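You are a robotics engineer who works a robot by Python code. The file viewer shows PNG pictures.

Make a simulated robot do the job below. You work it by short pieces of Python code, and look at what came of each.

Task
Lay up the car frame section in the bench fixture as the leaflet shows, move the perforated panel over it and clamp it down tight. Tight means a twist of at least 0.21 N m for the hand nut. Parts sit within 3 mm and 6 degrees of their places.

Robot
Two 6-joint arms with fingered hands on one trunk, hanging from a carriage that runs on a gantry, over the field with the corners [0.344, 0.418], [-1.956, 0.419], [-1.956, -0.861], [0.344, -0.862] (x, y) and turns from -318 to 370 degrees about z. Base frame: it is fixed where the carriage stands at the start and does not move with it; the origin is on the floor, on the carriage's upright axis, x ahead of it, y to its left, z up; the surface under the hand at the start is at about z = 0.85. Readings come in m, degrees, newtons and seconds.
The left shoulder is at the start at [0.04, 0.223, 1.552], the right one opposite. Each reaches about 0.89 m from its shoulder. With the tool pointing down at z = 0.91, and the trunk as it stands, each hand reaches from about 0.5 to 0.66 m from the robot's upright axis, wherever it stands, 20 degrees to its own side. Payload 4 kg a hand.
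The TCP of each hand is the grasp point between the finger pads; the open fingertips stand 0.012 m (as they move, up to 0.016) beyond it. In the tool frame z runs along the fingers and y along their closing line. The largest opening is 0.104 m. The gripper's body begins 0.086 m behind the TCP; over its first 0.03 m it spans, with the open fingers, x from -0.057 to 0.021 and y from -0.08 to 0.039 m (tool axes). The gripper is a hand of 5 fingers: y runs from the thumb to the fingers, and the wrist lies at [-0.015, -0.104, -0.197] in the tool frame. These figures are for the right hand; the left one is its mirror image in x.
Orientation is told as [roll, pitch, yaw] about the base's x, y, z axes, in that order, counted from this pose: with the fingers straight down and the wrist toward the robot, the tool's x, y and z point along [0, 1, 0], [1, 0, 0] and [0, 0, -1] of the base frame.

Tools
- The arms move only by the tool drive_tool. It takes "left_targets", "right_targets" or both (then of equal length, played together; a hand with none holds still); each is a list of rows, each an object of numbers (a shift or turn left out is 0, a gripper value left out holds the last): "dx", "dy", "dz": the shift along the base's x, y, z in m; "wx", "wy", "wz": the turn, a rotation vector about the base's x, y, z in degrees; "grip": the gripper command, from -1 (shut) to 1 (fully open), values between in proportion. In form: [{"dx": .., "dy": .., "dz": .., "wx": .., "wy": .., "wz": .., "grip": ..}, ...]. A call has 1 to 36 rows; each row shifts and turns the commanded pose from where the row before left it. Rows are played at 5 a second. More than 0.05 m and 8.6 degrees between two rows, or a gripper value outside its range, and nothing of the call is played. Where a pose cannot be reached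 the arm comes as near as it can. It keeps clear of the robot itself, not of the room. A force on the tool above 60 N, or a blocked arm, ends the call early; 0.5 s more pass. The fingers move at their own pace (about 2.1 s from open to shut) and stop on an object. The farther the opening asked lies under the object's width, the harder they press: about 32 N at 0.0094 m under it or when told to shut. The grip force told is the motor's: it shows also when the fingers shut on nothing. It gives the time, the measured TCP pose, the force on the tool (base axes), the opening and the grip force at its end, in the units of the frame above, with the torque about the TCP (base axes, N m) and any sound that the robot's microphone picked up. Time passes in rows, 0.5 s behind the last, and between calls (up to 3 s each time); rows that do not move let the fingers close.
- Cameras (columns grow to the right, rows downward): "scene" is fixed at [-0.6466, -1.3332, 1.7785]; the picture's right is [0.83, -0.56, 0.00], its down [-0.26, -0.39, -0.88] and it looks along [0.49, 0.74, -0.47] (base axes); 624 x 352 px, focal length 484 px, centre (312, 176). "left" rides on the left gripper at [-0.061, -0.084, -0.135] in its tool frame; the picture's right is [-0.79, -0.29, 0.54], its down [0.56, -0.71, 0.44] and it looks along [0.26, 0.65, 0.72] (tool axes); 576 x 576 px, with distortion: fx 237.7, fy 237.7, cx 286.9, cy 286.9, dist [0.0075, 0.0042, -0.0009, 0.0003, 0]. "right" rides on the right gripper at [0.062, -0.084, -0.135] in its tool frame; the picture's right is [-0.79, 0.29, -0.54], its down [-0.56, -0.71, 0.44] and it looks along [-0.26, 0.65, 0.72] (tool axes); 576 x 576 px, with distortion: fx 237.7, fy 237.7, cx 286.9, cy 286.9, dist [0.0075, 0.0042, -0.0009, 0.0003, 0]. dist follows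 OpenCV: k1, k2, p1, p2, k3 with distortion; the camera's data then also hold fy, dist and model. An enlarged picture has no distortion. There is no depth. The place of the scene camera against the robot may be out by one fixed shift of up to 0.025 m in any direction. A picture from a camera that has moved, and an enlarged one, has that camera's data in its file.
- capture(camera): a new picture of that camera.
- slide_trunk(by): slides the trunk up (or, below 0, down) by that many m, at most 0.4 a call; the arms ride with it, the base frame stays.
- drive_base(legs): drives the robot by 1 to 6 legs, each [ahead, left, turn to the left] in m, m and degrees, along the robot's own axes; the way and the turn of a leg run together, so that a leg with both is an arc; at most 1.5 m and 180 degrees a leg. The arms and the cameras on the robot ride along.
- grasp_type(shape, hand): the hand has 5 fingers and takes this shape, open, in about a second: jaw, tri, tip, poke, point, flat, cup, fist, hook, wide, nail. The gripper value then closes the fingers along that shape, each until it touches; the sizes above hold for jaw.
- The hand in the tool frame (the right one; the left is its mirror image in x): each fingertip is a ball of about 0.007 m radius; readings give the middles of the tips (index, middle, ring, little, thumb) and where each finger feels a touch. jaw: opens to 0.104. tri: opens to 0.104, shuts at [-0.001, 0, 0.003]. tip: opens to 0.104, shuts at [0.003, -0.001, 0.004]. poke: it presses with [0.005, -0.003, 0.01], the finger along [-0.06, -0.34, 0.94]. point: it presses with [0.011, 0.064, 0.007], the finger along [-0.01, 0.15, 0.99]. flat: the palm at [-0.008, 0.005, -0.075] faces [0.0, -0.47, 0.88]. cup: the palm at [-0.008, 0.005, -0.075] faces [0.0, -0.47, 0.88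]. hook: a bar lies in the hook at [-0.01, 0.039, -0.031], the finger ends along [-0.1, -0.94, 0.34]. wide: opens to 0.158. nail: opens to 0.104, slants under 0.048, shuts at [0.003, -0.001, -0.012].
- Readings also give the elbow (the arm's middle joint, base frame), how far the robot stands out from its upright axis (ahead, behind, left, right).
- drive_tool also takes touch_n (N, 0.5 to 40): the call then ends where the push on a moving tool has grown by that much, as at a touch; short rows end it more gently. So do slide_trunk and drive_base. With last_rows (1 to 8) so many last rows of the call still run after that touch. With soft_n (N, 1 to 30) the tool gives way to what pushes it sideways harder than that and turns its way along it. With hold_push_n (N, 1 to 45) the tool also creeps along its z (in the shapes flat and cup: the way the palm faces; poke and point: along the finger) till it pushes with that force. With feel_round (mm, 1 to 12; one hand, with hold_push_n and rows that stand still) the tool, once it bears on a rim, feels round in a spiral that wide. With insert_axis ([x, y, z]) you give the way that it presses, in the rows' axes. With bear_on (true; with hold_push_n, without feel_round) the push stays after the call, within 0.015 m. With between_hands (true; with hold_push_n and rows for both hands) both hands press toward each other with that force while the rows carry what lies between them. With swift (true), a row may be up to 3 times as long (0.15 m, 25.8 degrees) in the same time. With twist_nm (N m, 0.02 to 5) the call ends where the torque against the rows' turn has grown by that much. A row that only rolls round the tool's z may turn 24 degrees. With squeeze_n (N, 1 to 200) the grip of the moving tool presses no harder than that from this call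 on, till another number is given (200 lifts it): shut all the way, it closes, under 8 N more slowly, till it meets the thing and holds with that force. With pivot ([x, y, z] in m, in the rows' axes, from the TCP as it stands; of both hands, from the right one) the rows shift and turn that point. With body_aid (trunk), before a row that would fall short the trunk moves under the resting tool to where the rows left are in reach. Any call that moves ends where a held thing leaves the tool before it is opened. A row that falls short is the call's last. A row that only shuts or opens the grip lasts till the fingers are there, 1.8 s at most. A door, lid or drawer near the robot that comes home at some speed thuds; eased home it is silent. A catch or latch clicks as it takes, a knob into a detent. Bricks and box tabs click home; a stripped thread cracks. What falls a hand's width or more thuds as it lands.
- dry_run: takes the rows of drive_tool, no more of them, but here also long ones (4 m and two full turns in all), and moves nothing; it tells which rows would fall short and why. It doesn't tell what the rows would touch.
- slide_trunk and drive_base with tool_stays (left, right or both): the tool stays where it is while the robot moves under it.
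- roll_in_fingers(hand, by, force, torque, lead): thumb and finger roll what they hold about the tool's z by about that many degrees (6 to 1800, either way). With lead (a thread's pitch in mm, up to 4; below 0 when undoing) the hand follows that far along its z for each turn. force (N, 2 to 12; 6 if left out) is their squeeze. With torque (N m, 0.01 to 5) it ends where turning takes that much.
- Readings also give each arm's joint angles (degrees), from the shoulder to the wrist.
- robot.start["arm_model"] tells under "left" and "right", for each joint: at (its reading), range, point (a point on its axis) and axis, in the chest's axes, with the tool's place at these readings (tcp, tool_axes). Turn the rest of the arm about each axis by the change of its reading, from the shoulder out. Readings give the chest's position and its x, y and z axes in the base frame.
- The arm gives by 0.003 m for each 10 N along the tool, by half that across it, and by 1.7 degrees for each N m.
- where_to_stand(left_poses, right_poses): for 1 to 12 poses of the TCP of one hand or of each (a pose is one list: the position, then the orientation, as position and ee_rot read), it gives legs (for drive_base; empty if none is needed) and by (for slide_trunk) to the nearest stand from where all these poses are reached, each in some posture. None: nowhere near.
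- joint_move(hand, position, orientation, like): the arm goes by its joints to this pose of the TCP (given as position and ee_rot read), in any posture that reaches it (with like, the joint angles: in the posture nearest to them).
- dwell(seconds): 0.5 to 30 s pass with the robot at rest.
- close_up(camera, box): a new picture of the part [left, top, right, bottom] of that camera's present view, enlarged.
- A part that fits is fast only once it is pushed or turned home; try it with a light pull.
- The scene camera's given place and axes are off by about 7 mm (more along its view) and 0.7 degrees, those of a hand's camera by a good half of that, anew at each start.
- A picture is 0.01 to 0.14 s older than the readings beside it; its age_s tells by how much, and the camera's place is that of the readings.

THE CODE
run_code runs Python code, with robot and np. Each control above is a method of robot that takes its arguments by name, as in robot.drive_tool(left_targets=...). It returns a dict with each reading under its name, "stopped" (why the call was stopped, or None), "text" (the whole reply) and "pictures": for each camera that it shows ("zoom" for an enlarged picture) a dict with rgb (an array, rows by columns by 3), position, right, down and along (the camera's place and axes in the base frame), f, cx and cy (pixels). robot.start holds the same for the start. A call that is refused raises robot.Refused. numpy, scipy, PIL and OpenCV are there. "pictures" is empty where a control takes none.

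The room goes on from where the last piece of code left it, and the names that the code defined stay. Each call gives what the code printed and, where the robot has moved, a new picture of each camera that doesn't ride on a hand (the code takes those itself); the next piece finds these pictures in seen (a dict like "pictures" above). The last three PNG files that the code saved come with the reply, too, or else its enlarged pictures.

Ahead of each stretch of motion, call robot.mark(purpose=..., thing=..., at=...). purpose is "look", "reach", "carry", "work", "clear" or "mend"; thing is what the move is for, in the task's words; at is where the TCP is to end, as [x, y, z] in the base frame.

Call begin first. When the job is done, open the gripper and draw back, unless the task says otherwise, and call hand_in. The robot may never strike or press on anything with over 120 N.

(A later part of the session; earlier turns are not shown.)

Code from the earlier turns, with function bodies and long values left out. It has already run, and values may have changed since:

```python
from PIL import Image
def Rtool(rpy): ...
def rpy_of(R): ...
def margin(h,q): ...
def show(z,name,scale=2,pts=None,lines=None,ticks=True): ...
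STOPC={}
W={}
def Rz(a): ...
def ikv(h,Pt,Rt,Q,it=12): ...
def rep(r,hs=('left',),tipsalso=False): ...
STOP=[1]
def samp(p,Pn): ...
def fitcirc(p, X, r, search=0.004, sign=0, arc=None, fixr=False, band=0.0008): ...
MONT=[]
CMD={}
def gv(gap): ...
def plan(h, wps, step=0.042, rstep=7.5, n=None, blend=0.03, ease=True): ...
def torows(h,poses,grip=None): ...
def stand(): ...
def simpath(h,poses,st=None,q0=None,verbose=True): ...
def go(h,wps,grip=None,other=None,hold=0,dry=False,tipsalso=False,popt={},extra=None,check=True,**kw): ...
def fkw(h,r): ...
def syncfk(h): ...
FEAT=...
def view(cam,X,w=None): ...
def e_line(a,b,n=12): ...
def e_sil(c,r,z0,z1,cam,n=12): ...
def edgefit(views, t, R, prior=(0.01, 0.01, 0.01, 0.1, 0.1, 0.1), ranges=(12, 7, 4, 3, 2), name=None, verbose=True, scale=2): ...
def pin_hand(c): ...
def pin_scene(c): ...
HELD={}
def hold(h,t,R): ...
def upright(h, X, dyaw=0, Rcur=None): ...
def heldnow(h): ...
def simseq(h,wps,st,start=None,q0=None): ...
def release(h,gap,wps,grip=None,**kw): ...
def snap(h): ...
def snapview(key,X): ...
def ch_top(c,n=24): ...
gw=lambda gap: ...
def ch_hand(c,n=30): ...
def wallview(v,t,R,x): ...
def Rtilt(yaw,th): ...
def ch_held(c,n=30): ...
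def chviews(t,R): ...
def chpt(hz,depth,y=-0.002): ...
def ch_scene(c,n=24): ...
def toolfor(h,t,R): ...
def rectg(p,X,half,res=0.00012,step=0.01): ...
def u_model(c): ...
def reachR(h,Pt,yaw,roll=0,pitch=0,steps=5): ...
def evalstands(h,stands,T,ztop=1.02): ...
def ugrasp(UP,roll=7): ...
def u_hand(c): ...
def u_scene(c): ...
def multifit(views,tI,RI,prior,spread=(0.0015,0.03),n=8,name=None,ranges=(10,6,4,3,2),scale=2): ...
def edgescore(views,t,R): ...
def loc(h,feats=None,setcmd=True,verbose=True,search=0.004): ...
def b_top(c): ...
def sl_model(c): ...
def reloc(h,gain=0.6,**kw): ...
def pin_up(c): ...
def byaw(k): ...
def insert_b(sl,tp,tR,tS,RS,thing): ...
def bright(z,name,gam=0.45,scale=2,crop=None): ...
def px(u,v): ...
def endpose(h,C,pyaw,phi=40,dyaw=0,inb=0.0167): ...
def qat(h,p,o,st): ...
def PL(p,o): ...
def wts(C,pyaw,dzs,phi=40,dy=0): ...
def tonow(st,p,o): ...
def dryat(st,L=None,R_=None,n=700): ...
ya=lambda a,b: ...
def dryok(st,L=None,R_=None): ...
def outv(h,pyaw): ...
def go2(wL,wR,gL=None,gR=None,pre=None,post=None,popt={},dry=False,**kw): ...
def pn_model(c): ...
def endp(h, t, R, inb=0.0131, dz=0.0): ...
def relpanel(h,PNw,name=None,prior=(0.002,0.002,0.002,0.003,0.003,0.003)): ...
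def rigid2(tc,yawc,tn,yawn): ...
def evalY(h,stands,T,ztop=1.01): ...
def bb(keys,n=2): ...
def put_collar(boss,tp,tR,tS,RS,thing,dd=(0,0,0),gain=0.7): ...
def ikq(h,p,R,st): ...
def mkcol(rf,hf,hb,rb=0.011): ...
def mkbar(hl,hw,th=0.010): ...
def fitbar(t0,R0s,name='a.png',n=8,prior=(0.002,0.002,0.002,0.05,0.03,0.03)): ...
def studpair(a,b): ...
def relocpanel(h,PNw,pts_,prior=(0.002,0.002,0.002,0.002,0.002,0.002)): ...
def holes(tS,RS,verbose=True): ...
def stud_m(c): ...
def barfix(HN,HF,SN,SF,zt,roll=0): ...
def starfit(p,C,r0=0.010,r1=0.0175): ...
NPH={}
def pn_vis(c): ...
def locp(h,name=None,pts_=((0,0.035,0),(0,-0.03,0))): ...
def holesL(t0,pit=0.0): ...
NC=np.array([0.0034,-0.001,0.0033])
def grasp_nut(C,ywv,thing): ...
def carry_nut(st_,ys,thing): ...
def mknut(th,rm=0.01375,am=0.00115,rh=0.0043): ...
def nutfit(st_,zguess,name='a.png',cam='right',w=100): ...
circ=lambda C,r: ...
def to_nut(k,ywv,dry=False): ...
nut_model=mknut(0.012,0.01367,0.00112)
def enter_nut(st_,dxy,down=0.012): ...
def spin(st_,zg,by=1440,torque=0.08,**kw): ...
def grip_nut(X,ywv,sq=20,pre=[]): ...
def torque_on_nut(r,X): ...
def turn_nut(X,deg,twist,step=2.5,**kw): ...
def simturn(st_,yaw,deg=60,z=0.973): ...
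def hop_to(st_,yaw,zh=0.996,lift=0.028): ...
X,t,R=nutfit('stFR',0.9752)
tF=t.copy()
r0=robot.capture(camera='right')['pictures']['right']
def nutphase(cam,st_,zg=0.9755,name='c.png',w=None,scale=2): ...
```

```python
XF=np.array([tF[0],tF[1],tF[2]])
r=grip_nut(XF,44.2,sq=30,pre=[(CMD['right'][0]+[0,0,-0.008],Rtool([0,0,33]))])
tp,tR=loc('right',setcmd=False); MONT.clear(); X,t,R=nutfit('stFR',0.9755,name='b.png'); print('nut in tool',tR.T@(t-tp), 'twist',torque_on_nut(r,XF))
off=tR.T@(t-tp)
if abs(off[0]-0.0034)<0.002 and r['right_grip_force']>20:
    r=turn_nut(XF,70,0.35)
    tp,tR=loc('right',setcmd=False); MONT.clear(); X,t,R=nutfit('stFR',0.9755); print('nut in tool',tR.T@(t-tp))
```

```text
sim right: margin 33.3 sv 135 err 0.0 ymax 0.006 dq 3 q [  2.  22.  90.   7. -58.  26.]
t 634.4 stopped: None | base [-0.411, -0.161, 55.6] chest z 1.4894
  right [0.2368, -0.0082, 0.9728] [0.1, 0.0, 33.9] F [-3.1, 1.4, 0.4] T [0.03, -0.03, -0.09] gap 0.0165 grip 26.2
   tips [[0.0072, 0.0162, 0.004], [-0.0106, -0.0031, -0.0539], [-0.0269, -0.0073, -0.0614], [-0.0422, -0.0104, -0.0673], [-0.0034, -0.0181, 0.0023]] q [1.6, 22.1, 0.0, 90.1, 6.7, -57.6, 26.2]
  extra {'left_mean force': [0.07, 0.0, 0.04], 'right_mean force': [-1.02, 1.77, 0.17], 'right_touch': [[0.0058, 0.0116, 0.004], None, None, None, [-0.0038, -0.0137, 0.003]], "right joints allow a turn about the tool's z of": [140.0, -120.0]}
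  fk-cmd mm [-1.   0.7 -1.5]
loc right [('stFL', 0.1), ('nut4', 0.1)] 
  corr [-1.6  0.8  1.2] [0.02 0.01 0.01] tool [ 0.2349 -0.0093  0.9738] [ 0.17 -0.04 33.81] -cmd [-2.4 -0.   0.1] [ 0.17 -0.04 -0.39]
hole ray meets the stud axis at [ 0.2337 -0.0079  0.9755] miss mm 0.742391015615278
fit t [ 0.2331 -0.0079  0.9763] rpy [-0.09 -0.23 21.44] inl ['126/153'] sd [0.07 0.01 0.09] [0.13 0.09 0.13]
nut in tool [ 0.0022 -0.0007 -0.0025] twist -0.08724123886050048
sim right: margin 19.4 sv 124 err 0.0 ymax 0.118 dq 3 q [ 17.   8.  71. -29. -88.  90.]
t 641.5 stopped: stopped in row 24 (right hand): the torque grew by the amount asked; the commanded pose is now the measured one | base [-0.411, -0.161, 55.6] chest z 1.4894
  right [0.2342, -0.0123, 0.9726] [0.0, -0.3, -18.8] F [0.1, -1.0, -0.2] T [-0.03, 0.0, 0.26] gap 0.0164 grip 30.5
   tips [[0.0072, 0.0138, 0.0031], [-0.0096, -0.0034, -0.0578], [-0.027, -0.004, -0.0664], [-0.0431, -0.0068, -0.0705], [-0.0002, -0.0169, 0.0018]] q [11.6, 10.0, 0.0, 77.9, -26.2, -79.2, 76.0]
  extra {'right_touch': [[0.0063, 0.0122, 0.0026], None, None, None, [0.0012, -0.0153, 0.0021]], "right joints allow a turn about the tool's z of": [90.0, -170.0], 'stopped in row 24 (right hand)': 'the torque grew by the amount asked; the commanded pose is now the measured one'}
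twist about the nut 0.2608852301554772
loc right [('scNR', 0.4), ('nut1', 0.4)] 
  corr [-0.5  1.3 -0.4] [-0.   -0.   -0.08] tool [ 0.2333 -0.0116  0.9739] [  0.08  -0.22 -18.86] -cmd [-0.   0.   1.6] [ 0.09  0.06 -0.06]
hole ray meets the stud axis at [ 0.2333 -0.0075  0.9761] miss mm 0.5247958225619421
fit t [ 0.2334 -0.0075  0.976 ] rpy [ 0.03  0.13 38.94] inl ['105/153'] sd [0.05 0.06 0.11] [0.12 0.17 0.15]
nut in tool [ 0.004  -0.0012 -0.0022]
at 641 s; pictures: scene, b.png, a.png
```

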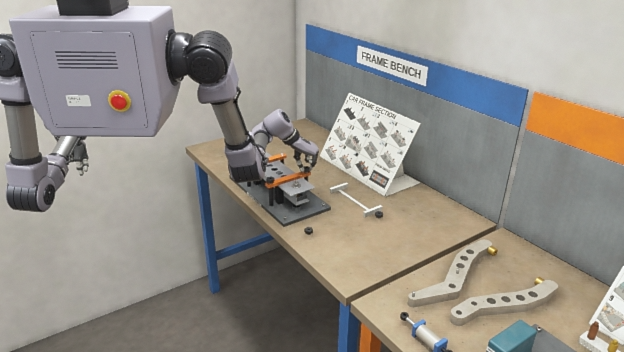

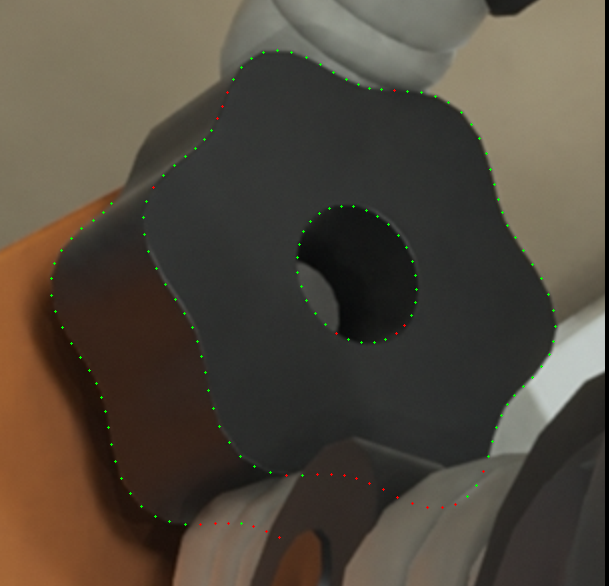

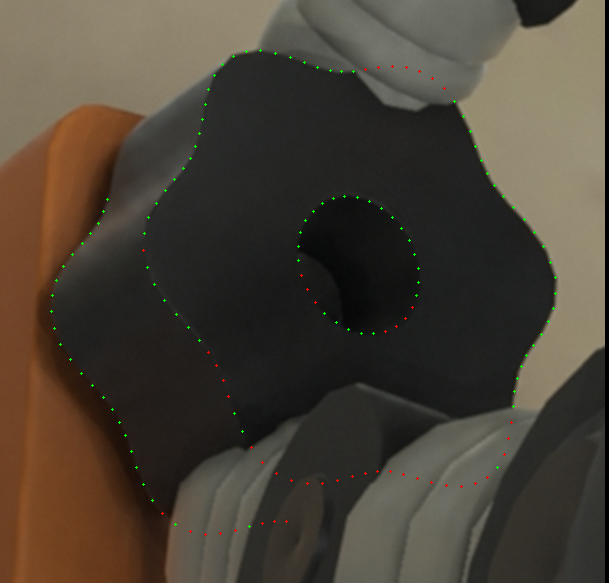

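```python
r=turn_nut(XF,30,0.11,step=2)
tp,tR=loc('right',setcmd=False); MONT.clear(); X,t,R=nutfit('stFR',0.9755); print('nut in tool',tR.T@(t-tp))
r0=robot.capture(camera='right')['pictures']['right']; Image.fromarray(r0['rgb']).save('b.png')
nutphase('scene','stNR');
```

```text
sim right: margin 18.5 sv 113 err 0.0 ymax 0.137 dq 2 q [ 22.   8.  64. -30. -93. 101.]
t 642.6 stopped: stopped in row 4 (right hand): the torque grew by the amount asked; the commanded pose is now the measured one | base [-0.411, -0.161, 55.6] chest z 1.4894
  right [0.2341, -0.012, 0.9725] [0.1, -0.3, -23.2] F [0.0, -1.4, 1.2] T [-0.01, -0.02, 0.31] gap 0.0164 grip 29.5
   tips [[0.0072, 0.0138, 0.0031], [-0.0096, -0.0034, -0.0578], [-0.027, -0.004, -0.0664], [-0.0431, -0.0068, -0.0705], [-0.0013, -0.0168, 0.0021]] q [12.8, 9.5, 0.0, 76.3, -27.3, -81.1, 79.7]
  extra {'right_touch': [[0.0058, 0.0122, 0.0035], None, None, None, [-0.0001, -0.015, 0.0023]], "right joints allow a turn about the tool's z of": [80.0, -180.0], 'stopped in row 4 (right hand)': 'the torque grew by the amount asked; the commanded pose is now the measured one'}
twist about the nut 0.3106389029911641
loc right [('scNR', 0.1), ('nut1', 0.1)] 
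  corr [ 0.9 -0.9  0.5] [-0.05 -0.02  0.02] tool [ 0.2331 -0.0113  0.9737] [  0.23  -0.35 -23.1 ] -cmd [-0.3  0.1  1.5] [ 0.08 -0.04  0.  ]
hole ray meets the stud axis at [ 0.2333 -0.0075  0.976 ] miss mm 0.4923532093366102
fit t [ 0.2334 -0.0075  0.9758] rpy [-0.05  0.18 36.34] inl ['109/153'] sd [0.04 0.06 0.1 ] [0.11 0.16 0.15]
nut in tool [ 0.0036 -0.0012 -0.0021]
fit t [ 0.0843 -0.0065  0.9752] rpy [ 0.05 -0.19 46.52] inl ['142/153'] sd [0.39 0.71 0.44] [0.1  0.1  0.26]
at 643 s; pictures: scene, a.png, b.png, c.png
```

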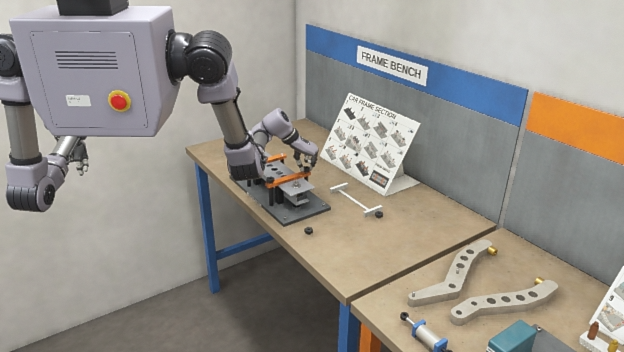

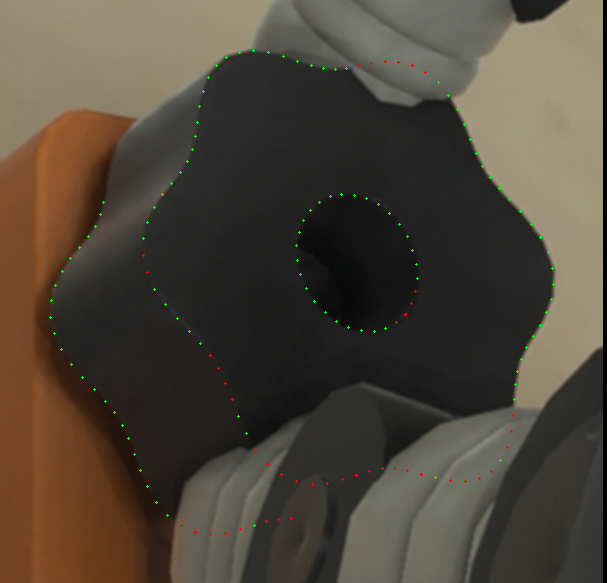

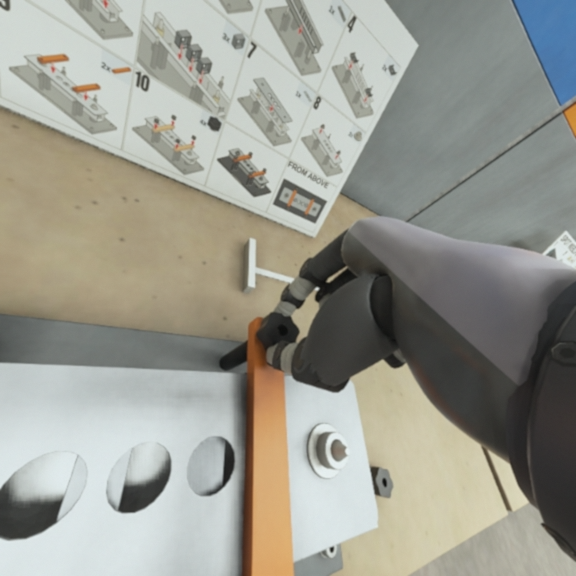

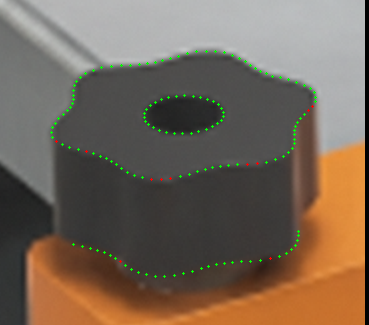

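```python
print(robot.start['arm_model']['right'].keys() if isinstance(robot.start['arm_model']['right'],dict) else '')
am=robot.start['arm_model']['right']
print([j['range'] for j in am['joints']] if 'joints' in am else am)
def yawrange(st_,stnd,y0,q0):
    bx,by,hd,cz=stnd; Rb=Rz(hd); o=np.array([bx,by,cz]); P=np.array([W[st_][0],W[st_][1],0.976]); out=[]
    for sg in (1,-1):
        q=q0.copy(); Q,e,sv=ikv('right',(Rb.T@(P-o))[None],(Rb.T@Rtool([0,0,y0]))[None],q[None],60); q=Q[0]; y=y0
        while abs(y-y0)<200:
            Q,e,sv=ikv('right',(Rb.T@(P-o))[None],(Rb.T@Rtool([0,0,y+5*sg]))[None],q[None],10)
            if e[0]>0.001 or margin('right',Q[0])<3 or sv[0]<0.02: break
            q=Q[0]; y+=5*sg
        out.append((y,q.round(0)))
    return out
q0=np.array([0,25,95,45,-60,-25.])
for s_,y0 in (('stNR',90),('stFR',75),('stNL',115),('stFL',80)): print(s_,yawrange(s_,stand(),y0,q0))
```

```text
dict_keys(['at', 'range', 'point', 'axis', 'slides', 'tcp', 'tool_axes'])
{'at': [21.49, 21.84, 0.0, 82.59, 22.79, -67.64, -2.98], 'range': [[-66.0, 170.0], [-23.0, 147.0], [0.0, 0.0], [2.0, 144.0], [-164.0, 164.0], [-115.0, 115.0], [-172.0, 172.0]], 'point': [[0.04, -0.1523, 0.0], [0.04, -0.223, 0.0], [0.0751, -0.2614, -0.0891], [0.1852, -0.351, -0.2861], [0.2873, -0.3669, -0.2886], [0.4877, -0.4395, -0.2376], [0.5208, -0.4395, -0.2815]], 'axis': [[0.0, -1.0, 0.0], [-0.9305, 0.0, -0.3664], [0.0, 0.0, 0.0], [-0.1363, -0.9282, 0.3462], [0.9666, -0.048, 0.2519], [-0.0415, -0.9987, -0.0309], [0.6018, -0.0003, -0.7987]], 'slides': [False, False, False, False, False, False, False], 'tcp': [0.5922, -0.4246, -0.4348], 'tool_axes': [[0.0, 1.0, -0.0004], [1.0, 0.0, -0.0001], [-0.0001, -0.0004, -1.0]]}
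stNR [(165, array([  13.,   21.,   87.,   58., -110., -100.])), (-15, array([ -3.,  -8.,  97., -43., -81.,  71.]))]
stFR [(155, array([  44.,   26.,   32.,   50., -100., -122.])), (-105, array([  48.,   10.,   22.,  -10., -103.,  152.]))]
stNL [(175, array([  49.,    3.,   31.,   33., -100., -122.])), (55, array([ 10.,  -7.,  88.,  -7., -61.,   1.]))]
stFL [(105, array([ 45.,  16.,  36.,  46., -68., -72.])), (-30, array([ 49.,  -2.,  18., -41., -70., 103.]))]
at 643 s; pictures: none, as the robot has not moved
```

```python
def to_nut(k,ywv,dry=False,rel=True,mid=None):
    Rg=Rtool([0,0,ywv-10]); hv=np.array([W[k][0],W[k][1],0.895])-Rg@NC*[1,1,0]; c,Rc=CMD['right']; y0=rpy_of(Rc)[2]
    if mid is None: mid=0.3*c+0.7*hv
    mid=np.array(mid,float); mid[2]=1.012; d=(hv-c)*[1,1,0]; d/=np.linalg.norm(d)
    wps=[(c+[0,0,0.04],Rc),(mid,Rtool([0,0,0.3*y0+0.7*(ywv-10)])),(hv-d*0.005+[0,0,0.04],Rg),(hv,Rg)]
    if dry: return go('right',wps,popt=dict(blend=0.02),grip=gv(0.040),dry=True)
    robot.mark(purpose='reach',thing='hand nut',at=hv.tolist())
    if rel: return release('right',0.040,wps,popt=dict(blend=0.02))
    return go('right',wps,popt=dict(blend=0.02),grip=gv(0.040))
for yv in (44,-16): to_nut('nut1',yv,dry=True,mid=(0.14,-0.175,0))
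```

```text
sim right: margin 20.9 sv 67 err 0.0 ymax 0.097 dq 11 q [-39.  31. 100.  -7. -30.  53.]
11 rows; every row is in reach
right fingertips at the last pose, as now bent (base frame): [[0.12, -0.198, 0.893], [0.115, -0.222, 0.954], [0.124, -0.236, 0.962], [0.13, -0.251, 0.967], [0.099, -0.222, 0.894]]
sim right: margin 20.9 sv 99 err 0.0 ymax 0.097 dq 9 q [-26.  15.  98. -25. -72.  96.]
10 rows; every row is in reach
right fingertips at the last pose, as now bent (base frame): [[0.125, -0.213, 0.893], [0.102, -0.221, 0.954], [0.094, -0.235, 0.962], [0.084, -0.248, 0.967], [0.093, -0.206, 0.894]]
at 643 s; pictures: scene
```

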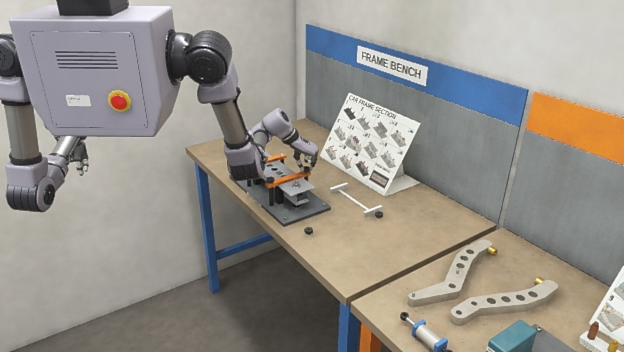

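```python
r=to_nut('nut1',44,mid=(0.14,-0.175,0))
tp,tR=reloc('right')
z=view('right',W['nut1']-[0,0,.004],110)
C=fitcirc(z,W['nut1'],0.0042,sign=1,band=0.0005)[0]; print('C',C,W['nut1'])
tn,Rn=edgefit([(z,nut_model)],C,Rz(NPH['nut1']),prior=(0.001,0.001,0.0003,0.002,0.002,0.1),name='a.png')
for s_ in ('stFR','stNR'): nutphase('scene',s_,name=s_+'.png')
```

```text
sim right: margin 20.9 sv 67 err 0.0 ymax 0.097 dq 11 q [-39.  31. 100.  -7. -30.  53.]
t 646.5 stopped: None | base [-0.4109, -0.161, 55.6] chest z 1.4894
  right [0.113, -0.2126, 0.8966] [-0.1, 0.0, 33.8] F [-0.3, -0.1, 0.7] T [0.01, 0.0, 0.01] gap 0.0389 grip 0.0
  extra {"right joints allow a turn about the tool's z of": [140.0, -180.0]}
loc right [('scFR', 0.3), ('scNR', 0.2)] 
  corr [-1.3  0.   1.1] [ 0.01 -0.02 -0.01] tool [ 0.112  -0.2128  0.8971] [-0.09 -0.1  33.76] -cmd [ 0.1 -0.9  2.1] [-0.09 -0.1  -0.24]
C [ 0.109  -0.2094  0.8681] [ 0.1091 -0.2096  0.8681]
fit t [ 0.1089 -0.2094  0.8683] rpy [ 0.01 -0.25 13.94] inl ['143/154'] sd [0.07 0.01 0.11] [0.09 0.08 0.13]
fit t [ 0.2337 -0.0076  0.9755] rpy [ 0.04 -0.13 37.23] inl ['120/153'] sd [0.47 0.71 0.44] [0.11 0.1  0.3 ]
fit t [ 0.0842 -0.0105  0.9755] rpy [-0.01 -0.06  4.63] inl ['27/153'] sd [0.42 0.77 0.47] [0.15 0.17 0.99]
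at 647 s; pictures: scene, a.png, stFR.png, stNR.png
```

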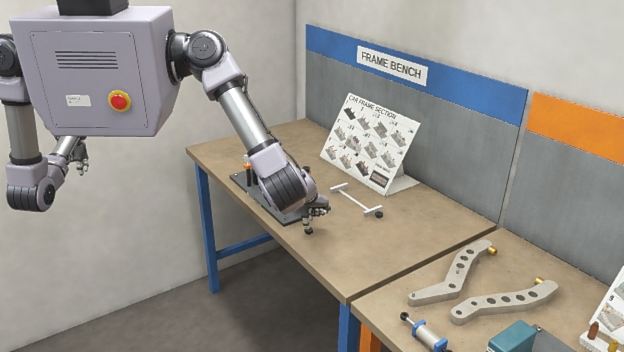

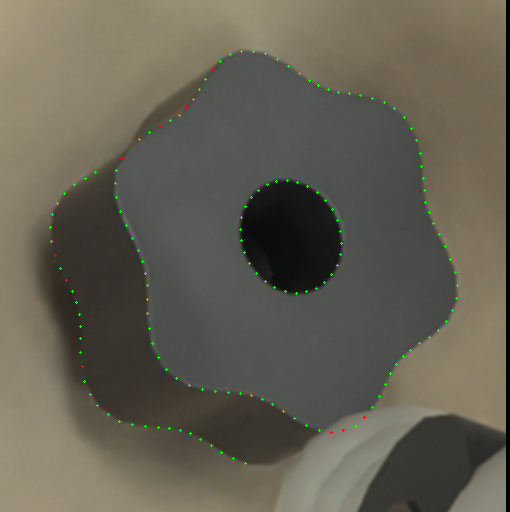

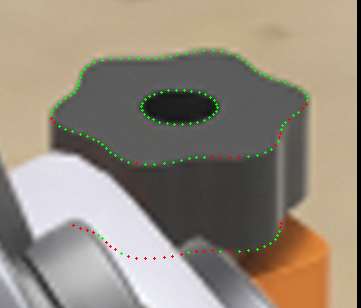

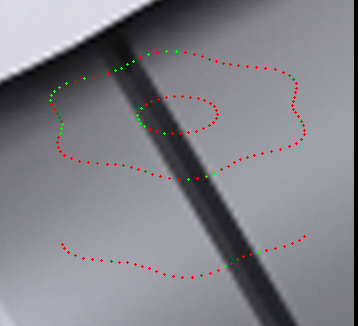

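```python
FEAT.pop('nut1',None)
Rg,g=grasp_nut(C,44,'hand nut')
tp,tR=loc('right',setcmd=False); MONT.clear()
z=view('right',C-[0,0,0.004],110)
C2=fitcirc(z,C,0.0042,sign=1,band=0.0005)[0]; print(C2)
tn,Rn=edgefit([(z,nut_model)],C2,Rz(15),prior=(0.001,0.001,0.0003,0.02,0.02,0.1),name='b.png')
hold('right',C2,Rn)
def carry_nut(st_,ys,mid,fr=0.3,dry=False):
    Rp=Rtool([0,0,ys]); hv=W[st_]+[0,0,0.0165+0.004]-Rp@HELD['right'][0]; c,Rc=CMD['right']; y0=rpy_of(Rc)[2]
    mid=np.array(mid,float); d=(hv-mid)*[1,1,0]; d/=np.linalg.norm(d)
    wps=[(c+[0,0,0.05],Rc),(mid,Rtool([0,0,(1-fr)*y0+fr*ys])),(hv-d*0.015+[0,0,0.028],Rp),(hv+[0,0,0.01],Rp),(hv,Rp)]
    if not dry: robot.mark(purpose='carry',thing='hand nut',at=hv.tolist())
    return go('right',wps,popt=dict(blend=0.02),tipsalso=True,dry=dry)
carry_nut('stNL',115,(0.105,-0.12,1.014),0.35,dry=True)
```

```text
sim right: margin 27.0 sv 74 err 0.0 ymax -0.220 dq 2 q [-36.  27.  94.  -7. -27.  49.]
t 649.2 stopped: None | base [-0.411, -0.161, 55.6] chest z 1.4894
  right [0.1112, -0.2098, 0.8654] [-0.1, 0.0, 33.7] F [1.0, 0.0, 0.0] T [0.0, 0.0, -0.02] gap 0.0245 grip 9.1
   tips [[0.0071, 0.0175, 0.0042], [-0.0105, -0.003, -0.0551], [-0.0262, -0.0072, -0.0619], [-0.0413, -0.0099, -0.0669], [-0.0012, -0.0196, 0.0016]] q [-35.7, 26.6, 0.0, 93.7, -7.4, -27.0, 49.4]
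  extra {'left_mean force': [0.01, 0.16, -0.07], 'right_mean force': [0.11, -0.07, 0.0], 'right_touch': [[0.0062, 0.0128, 0.0041], None, None, None, [0.001, -0.0149, 0.0022]], "right joints allow a turn about the tool's z of": [150.0, -180.0]}
  fk-cmd mm [-0.5  0.8 -1.6]
loc right [('scFR', 0.4), ('scNR', 0.2)] 
  corr [-2.1 -0.6  0.5] [-0.    0.04 -0.09] tool [ 0.1105 -0.211   0.8667] [-0.01  0.04 33.75] -cmd [-1.3  0.6  0.3] [-0.01  0.04 -0.25]
[ 0.1101 -0.2101  0.8681]
fit t [ 0.1096 -0.2101  0.8688] rpy [-0.09  0.46 14.88] inl ['128/153'] sd [0.08 0.01 0.11] [0.13 0.11 0.14]
held [ 0.0009  0.0002 -0.0014] axis in tool [-0.0012  0.0073 -1.    ]
sim right: margin 17.4 sv 60 err 0.0 ymax 0.149 dq 16 q [ 21.   6.  81.  38. -83. -59.]
14 rows; every row is in reach
right fingertips at the last pose, as now bent (base frame): [[0.072, 0.176, 0.983], [0.096, 0.165, 1.042], [0.112, 0.168, 1.049], [0.128, 0.172, 1.054], [0.094, 0.146, 0.985]]
at 649 s; pictures: scene, a.png, b.png
```

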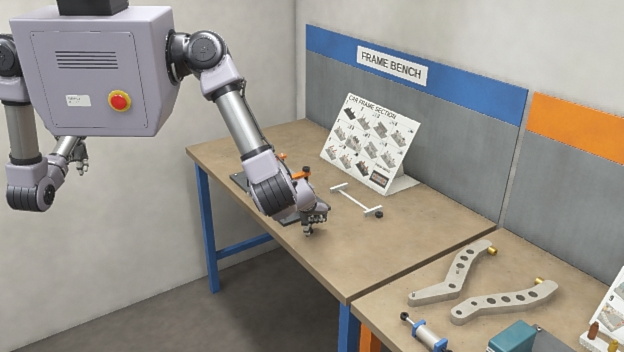

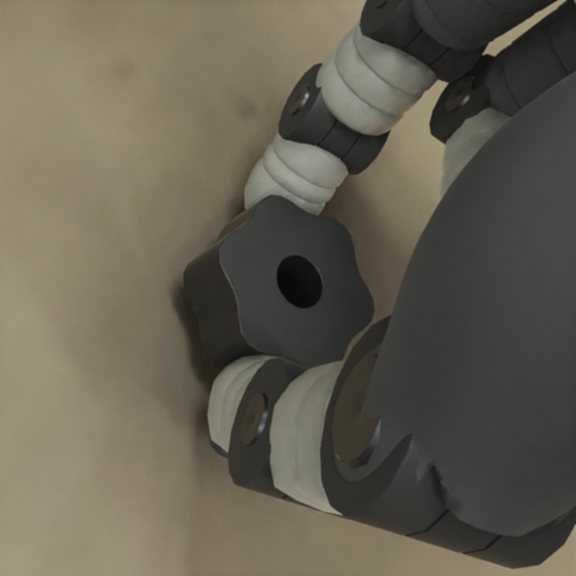

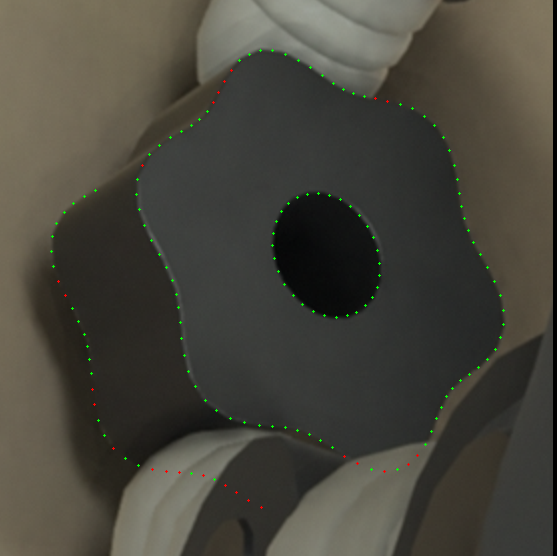

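```python
hold('right',(tn+C2)/2,Rn)
r=carry_nut('stNL',115,(0.105,-0.12,1.014),0.35)
def over(st_):
    tp,tR=loc('right',setcmd=False); MONT.clear()
    t,R=heldnow('right'); print('held now',t,R[:,2])
    v=view('right',W[st_]+[0,0,0.006],100)
    t2,R2=edgefit([(v,nut_model)],t,R,prior=(0.001,0.001,0.001,0.03,0.03,0.1),name='a.png')
    vb=view('right',W[st_]+[0.0,0,-0.008],120)
    show(vb,'b.png',2,lines=[circ(W[st_]*[1,1,0]+[0,0,0.9585],0.004),circ(W[st_]-[0,0,0.004],0.004)])
    print('nut - stud mm',((t2-W[st_])*1e3).round(1)); return t2,R2
t2,R2=over('stNL')
```

```text
held [ 0.0011  0.     -0.0018] axis in tool [-0.0012  0.0073 -1.    ]
sim right: margin 17.4 sv 60 err 0.0 ymax 0.150 dq 16 q [ 21.   6.  81.  38. -83. -59.]
t 652.5 stopped: None | base [-0.411, -0.161, 55.6] chest z 1.4894
  right [0.0862, 0.1646, 0.988] [0.1, 0.3, 114.8] F [0.6, 0.1, 0.2] T [0.0, 0.03, -0.01] gap 0.0244 grip 8.9
   tips [[0.0071, 0.0175, 0.0042], [-0.0116, -0.0019, -0.0595], [-0.0272, -0.0046, -0.0652], [-0.0429, -0.0083, -0.0711], [0.0001, -0.02, 0.0016]] q [21.6, 6.3, 0.0, 80.2, 37.5, -82.8, -58.8]
  extra {'right_touch': [[0.0063, 0.0127, 0.0032], None, None, None, [0.0004, -0.0151, 0.0019]], "right joints allow a turn about the tool's z of": [70.0, -60.0]}
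  fk-cmd mm [ 0.8  0.7 -0.7]
loc right [('stFL', 0.1)] 
  corr [-0.1 -0.9 -0.8] [-0.03  0.02 -0.02] tool [0.0865 0.1627 0.9875] [  0.2    0.26 114.79] -cmd [ 1.9 -0.2  0. ] [ 0.2   0.26 -0.21]
held now [0.0854 0.1623 0.9892] [-0.0007  0.0127  0.9999]
fit t [0.0855 0.1624 0.989 ] rpy [ 0.11  0.74 94.46] inl ['132/153'] sd [0.02 0.07 0.1 ] [0.1  0.13 0.13]
nut - stud mm [ 2.  -0.1 20.3]
at 653 s; pictures: scene, a.png, b.png
```

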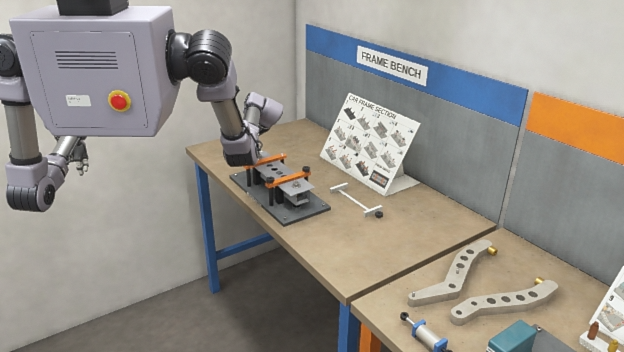

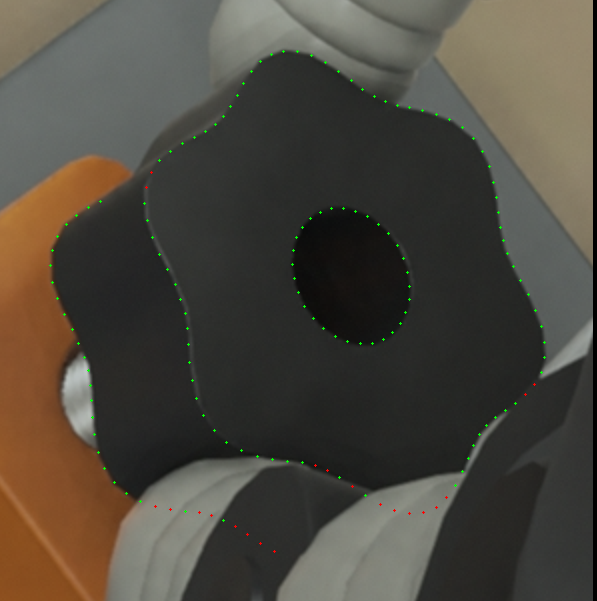

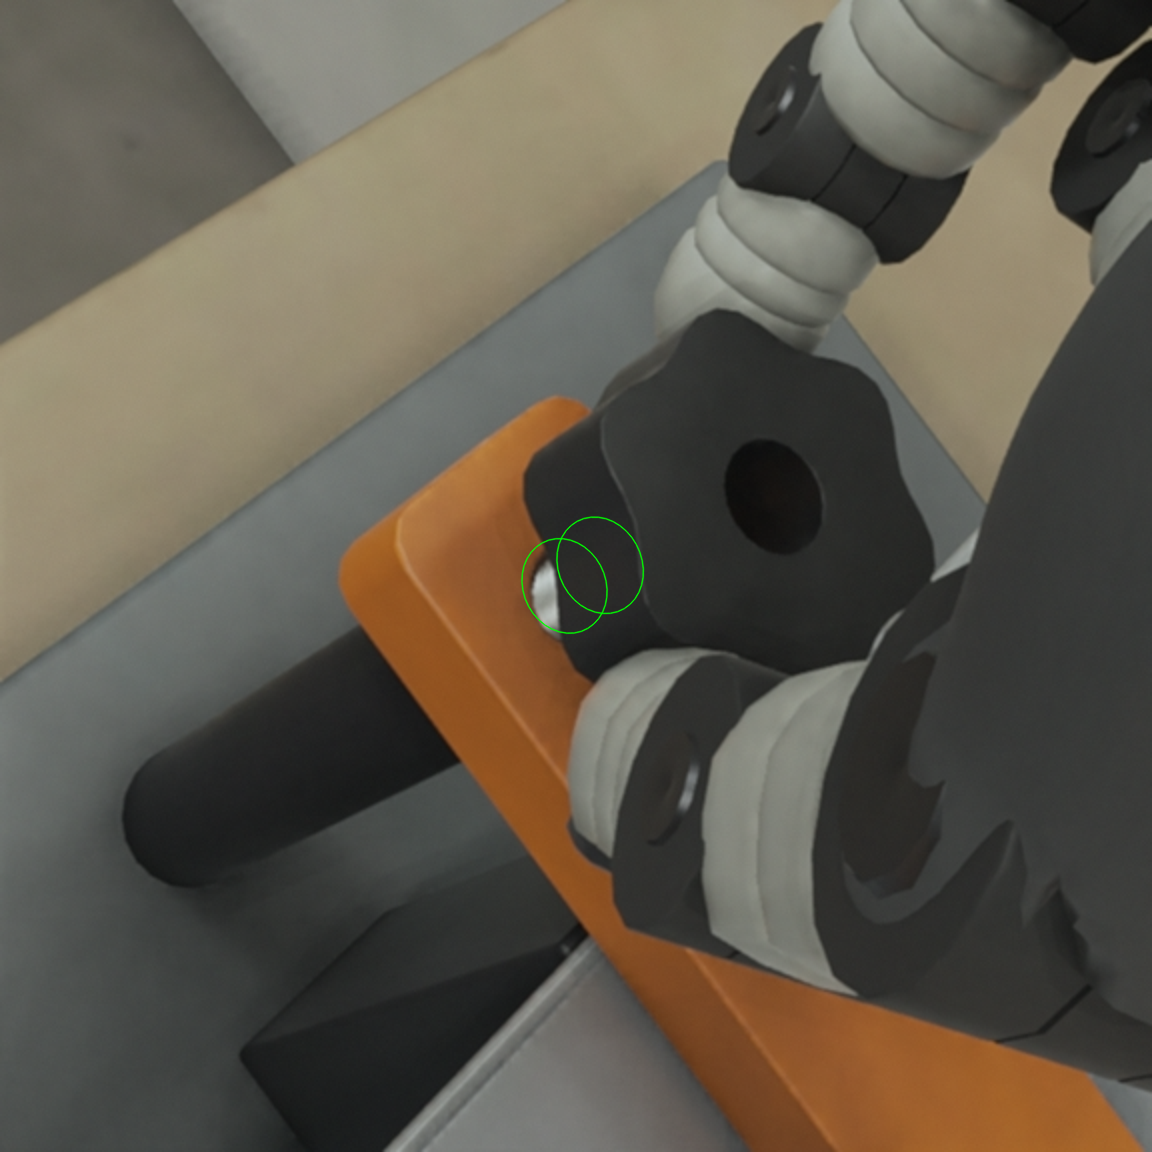

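```python
r0=robot.capture(camera='right')['pictures']['right']; Image.fromarray(r0['rgb']).save('c.png')
sv=STOPC[('right',STOP[0])].copy()
locp('right',name='a.png',pts_=((0,0.06,0),(0,0.02,0)))
v=view('right',W['stNL']+[0,0,0.006],100); t3,R3=edgefit([(v,nut_model)],t2,R2,prior=(0.001,0.001,0.001,0.03,0.03,0.1))
vb=view('right',W['stNL']+[0.0,0,-0.008],120)
show(vb,'b.png',2,lines=[circ(W['stNL']*[1,1,0]+[0,0,0.9585],0.004),circ(W['stNL']-[0,0,0.004],0.004),circ(W['stNL']*[1,1,0]+[0,0,0.8615],0.008)])
print((t3-W['stNL'])*1e3)
```

```text
fit t [0.1609 0.0787 0.944 ] rpy [0.11 0.02 0.  ] inl ['98/109', '128/140'] sd [0.05 0.03 0.11] [0.08 0.06 0.04]
locp [-1.8 -2.   1.2] [-0.14 -0.    0.11] tool [0.0846 0.1614 0.9892] [  0.23   0.37 114.91]
fit t [0.0836 0.1612 0.9907] rpy [ 0.07  0.85 94.6 ] inl ['128/153'] sd [0.02 0.08 0.11] [0.1  0.13 0.13]
[ 0.1223 -1.3219 21.9631]
at 653 s; pictures: c.png, a.png, b.png
```

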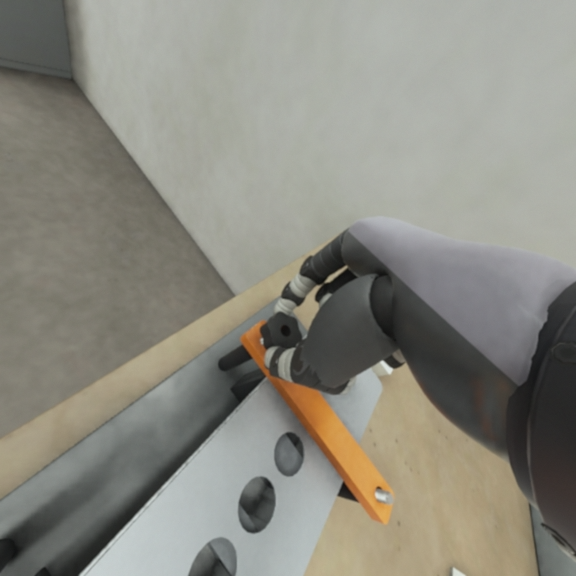

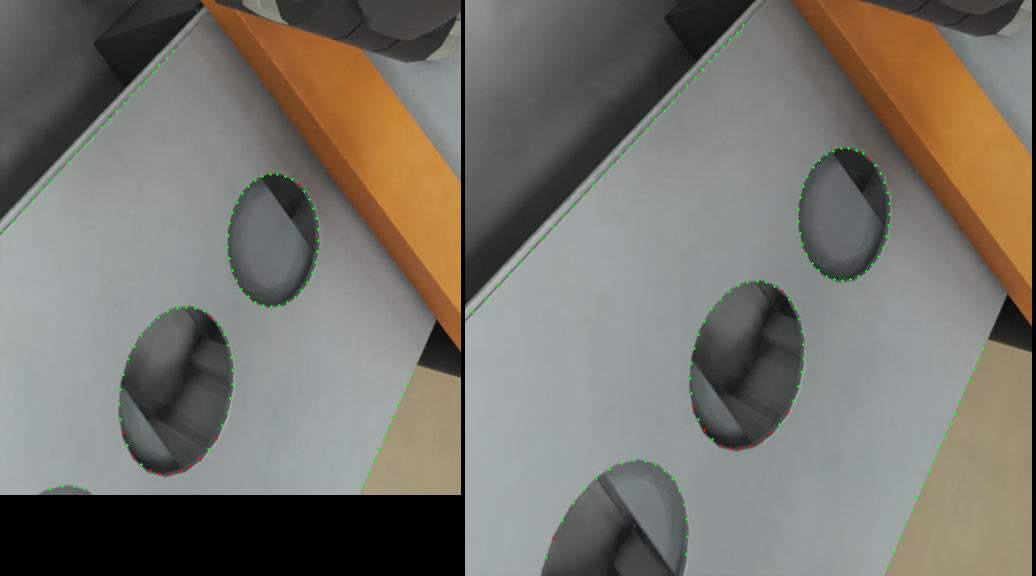

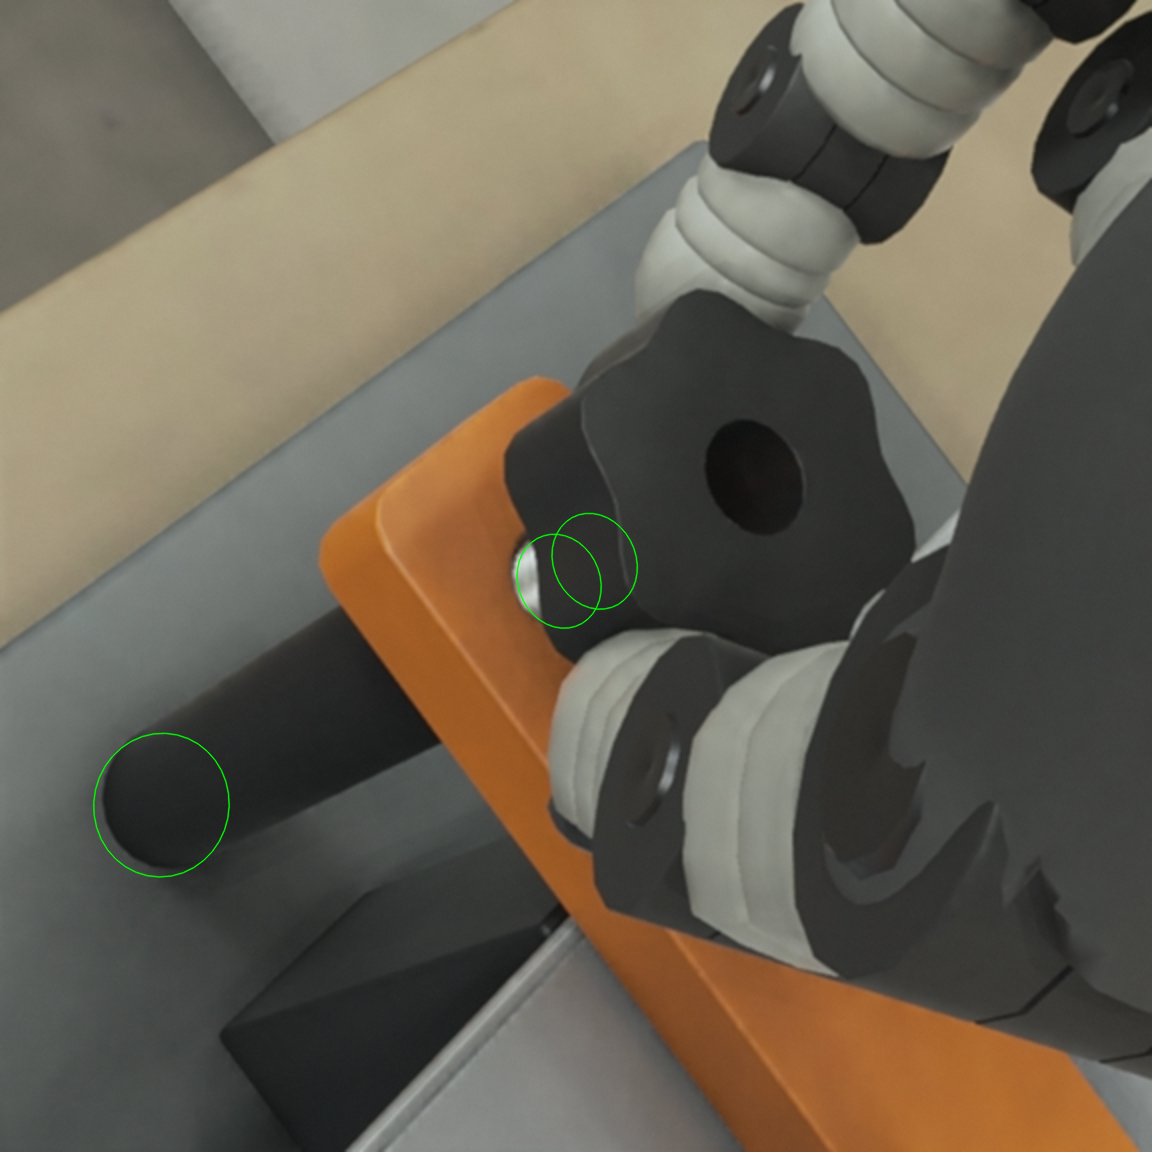

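```python
t2,R2=enter_nut('stNL',(-0.0004,0.0010))
locp('right',pts_=((0,0.06,0),(0,0.02,0)))
v=view('right',W['stNL']+[0,0,0.006],100); t3,R3=edgefit([(v,nut_model)],t2,R2,prior=(0.001,0.001,0.001,0.03,0.03,0.1)); print((t3-W['stNL'])*1e3)
```

```text
sim right: margin 17.1 sv 121 err 0.0 ymax 0.152 dq 0 q [ 22.   6.  78.  38. -81. -60.]
t 654.9 stopped: stopped in row 8 (right hand): the force on the tool changed by as much as was asked; the commanded pose now lies on the row's line, as far along as the tool got | base [-0.411, -0.161, 55.6] chest z 1.4894
  right [0.0852, 0.1659, 0.9778] [0.0, 0.2, 114.7] F [-0.7, -1.1, 1.1] T [0.02, 0.01, -0.02] gap 0.0248 grip 8.4
   tips [[0.0071, 0.0175, 0.0042], [-0.0116, -0.0019, -0.0595], [-0.0272, -0.0046, -0.0652], [-0.0429, -0.0083, -0.0711], [0.0001, -0.02, 0.0016]] q [21.7, 6.0, 0.0, 78.5, 37.4, -81.4, -59.8]
  extra {'right_touch': [[0.0062, 0.0123, 0.0039], None, None, None, [0.001, -0.0141, 0.0019]], "right joints allow a turn about the tool's z of": [70.0, -60.0], 'stopped in row 8 (right hand)': "the force on the tool changed by as much as was asked; the commanded pose now lies on the row's line, as far along as the tool got"}
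loc right [] 
  corr [0. 0. 0.] [0. 0. 0.] tool [0.0857 0.1639 0.9782] [  0.1    0.3  114.63] -cmd [ 1.  -1.5  0.2] [ 0.1   0.09 -0.09]
held now [0.0847 0.1635 0.9799] [-0.0025  0.0126  0.9999]
fit t [0.0848 0.1633 0.9799] rpy [-0.16 -0.49 94.2 ] inl ['134/153'] sd [0.02 0.08 0.1 ] [0.1  0.12 0.13]
fit t [0.1605 0.0785 0.9444] rpy [ 0.11  0.03 -0.01] inl ['91/100', '119/134'] sd [0.05 0.03 0.11] [0.08 0.06 0.04]
locp [-1.4 -0.9  1.6] [-0.11 -0.03  0.14] tool [0.0841 0.1628 0.9795] [  0.12   0.41 114.77]
fit t [0.0833 0.1623 0.9813] rpy [-0.21 -0.4  94.32] inl ['133/153'] sd [0.02 0.08 0.11] [0.1  0.12 0.13]
[-0.2403 -0.2146 12.5816]
at 655 s; pictures: scene, a.png
```

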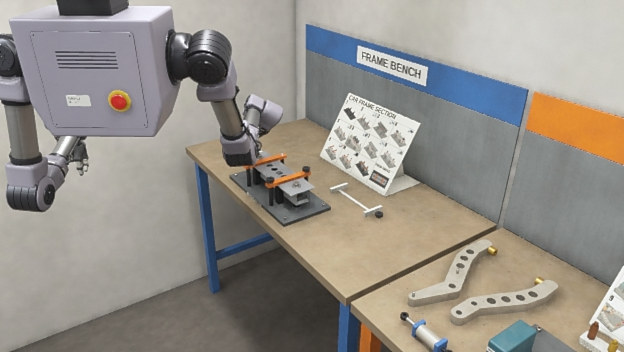

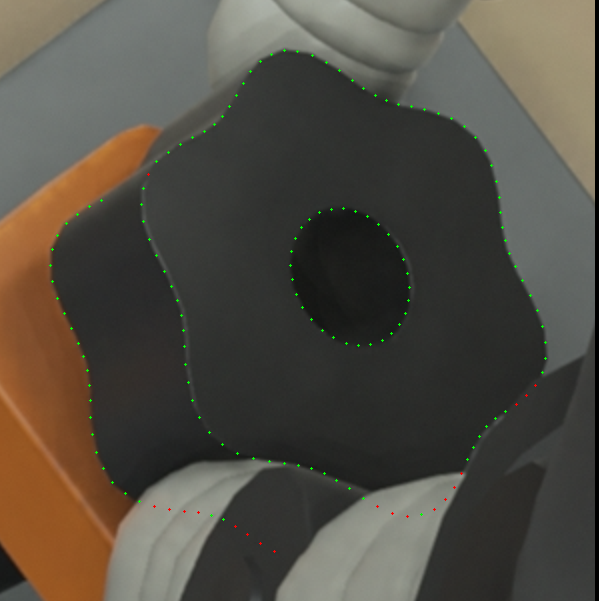

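```python
def spin(st_,zg,by=1440,torque=0.08,**kw):
    robot.mark(purpose='work',thing='hand nut',at=[W[st_][0],W[st_][1],zg-0.001])
    r=robot.roll_in_fingers(hand='right',by=by,lead=1.25,torque=torque,**kw)
    rep(r,('right',),True); STOP[0]+=1; syncfk('right')
    tp,tR=loc('right',setcmd=False); MONT.clear()
    try: tp,tR=locp('right',pts_=((0,0.06,0),(0,0.02,0)))
    except Exception as e: print('locp failed',e)
    X,t,R=nutfit(st_,zg); print('nut in tool',tR.T@(t-tp))
    return r,X,t,R
r,X,t,R=spin('stNL',0.978)
```

```text
t 716.3 stopped: None | base [-0.411, -0.161, 55.6] chest z 1.4894
  right [0.0808, 0.1672, 0.9769] [1.5, 0.3, 64.4] F [0.1, -0.3, -0.1] T [0.01, 0.0, 0.01] gap 0.0363 grip 0.0
   tips [[0.0078, 0.0236, 0.0042], [-0.0099, -0.0034, -0.047], [-0.026, -0.0069, -0.056], [-0.0419, -0.0095, -0.0614], [0.0003, -0.0249, 0.003]] q [11.5, -4.2, 0.0, 88.0, 2.9, -63.4, -9.2]
  extra {'left_mean force': [-0.06, -0.19, 0.03], 'right_mean force': [-0.27, 0.23, 0.08], 'fingers rolled': 470.0, 'strokes': 8}
loc right [('scNL', 0.1)] 
  corr [-0.7  0.6  0.1] [0.02 0.02 0.02] tool [0.0807 0.1669 0.9761] [ 1.6   0.3  64.47] -cmd [-0.  -0.1  0.1] [0.1  0.01 0.06]
fit t [0.16   0.0787 0.9444] rpy [0.08 0.11 0.08] inl ['120/140', '171/192'] sd [0.11 0.02 0.12] [0.06 0.04 0.06]
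locp [-1.9 -0.5  1.4] [-0.06 -0.09  0.07] tool [0.0798 0.1657 0.9775] [ 1.47  0.32 64.52]
hole ray meets the stud axis at [0.084  0.1626 0.979 ] miss mm 0.37533096612447087
fit t [0.0836 0.1623 0.9795] rpy [ 0.31 -0.51 11.98] inl ['105/153'] sd [0.08 0.05 0.13] [0.16 0.12 0.14]
nut in tool [-0.0048 -0.0014 -0.0021]
at 716 s; pictures: scene, a.png
```

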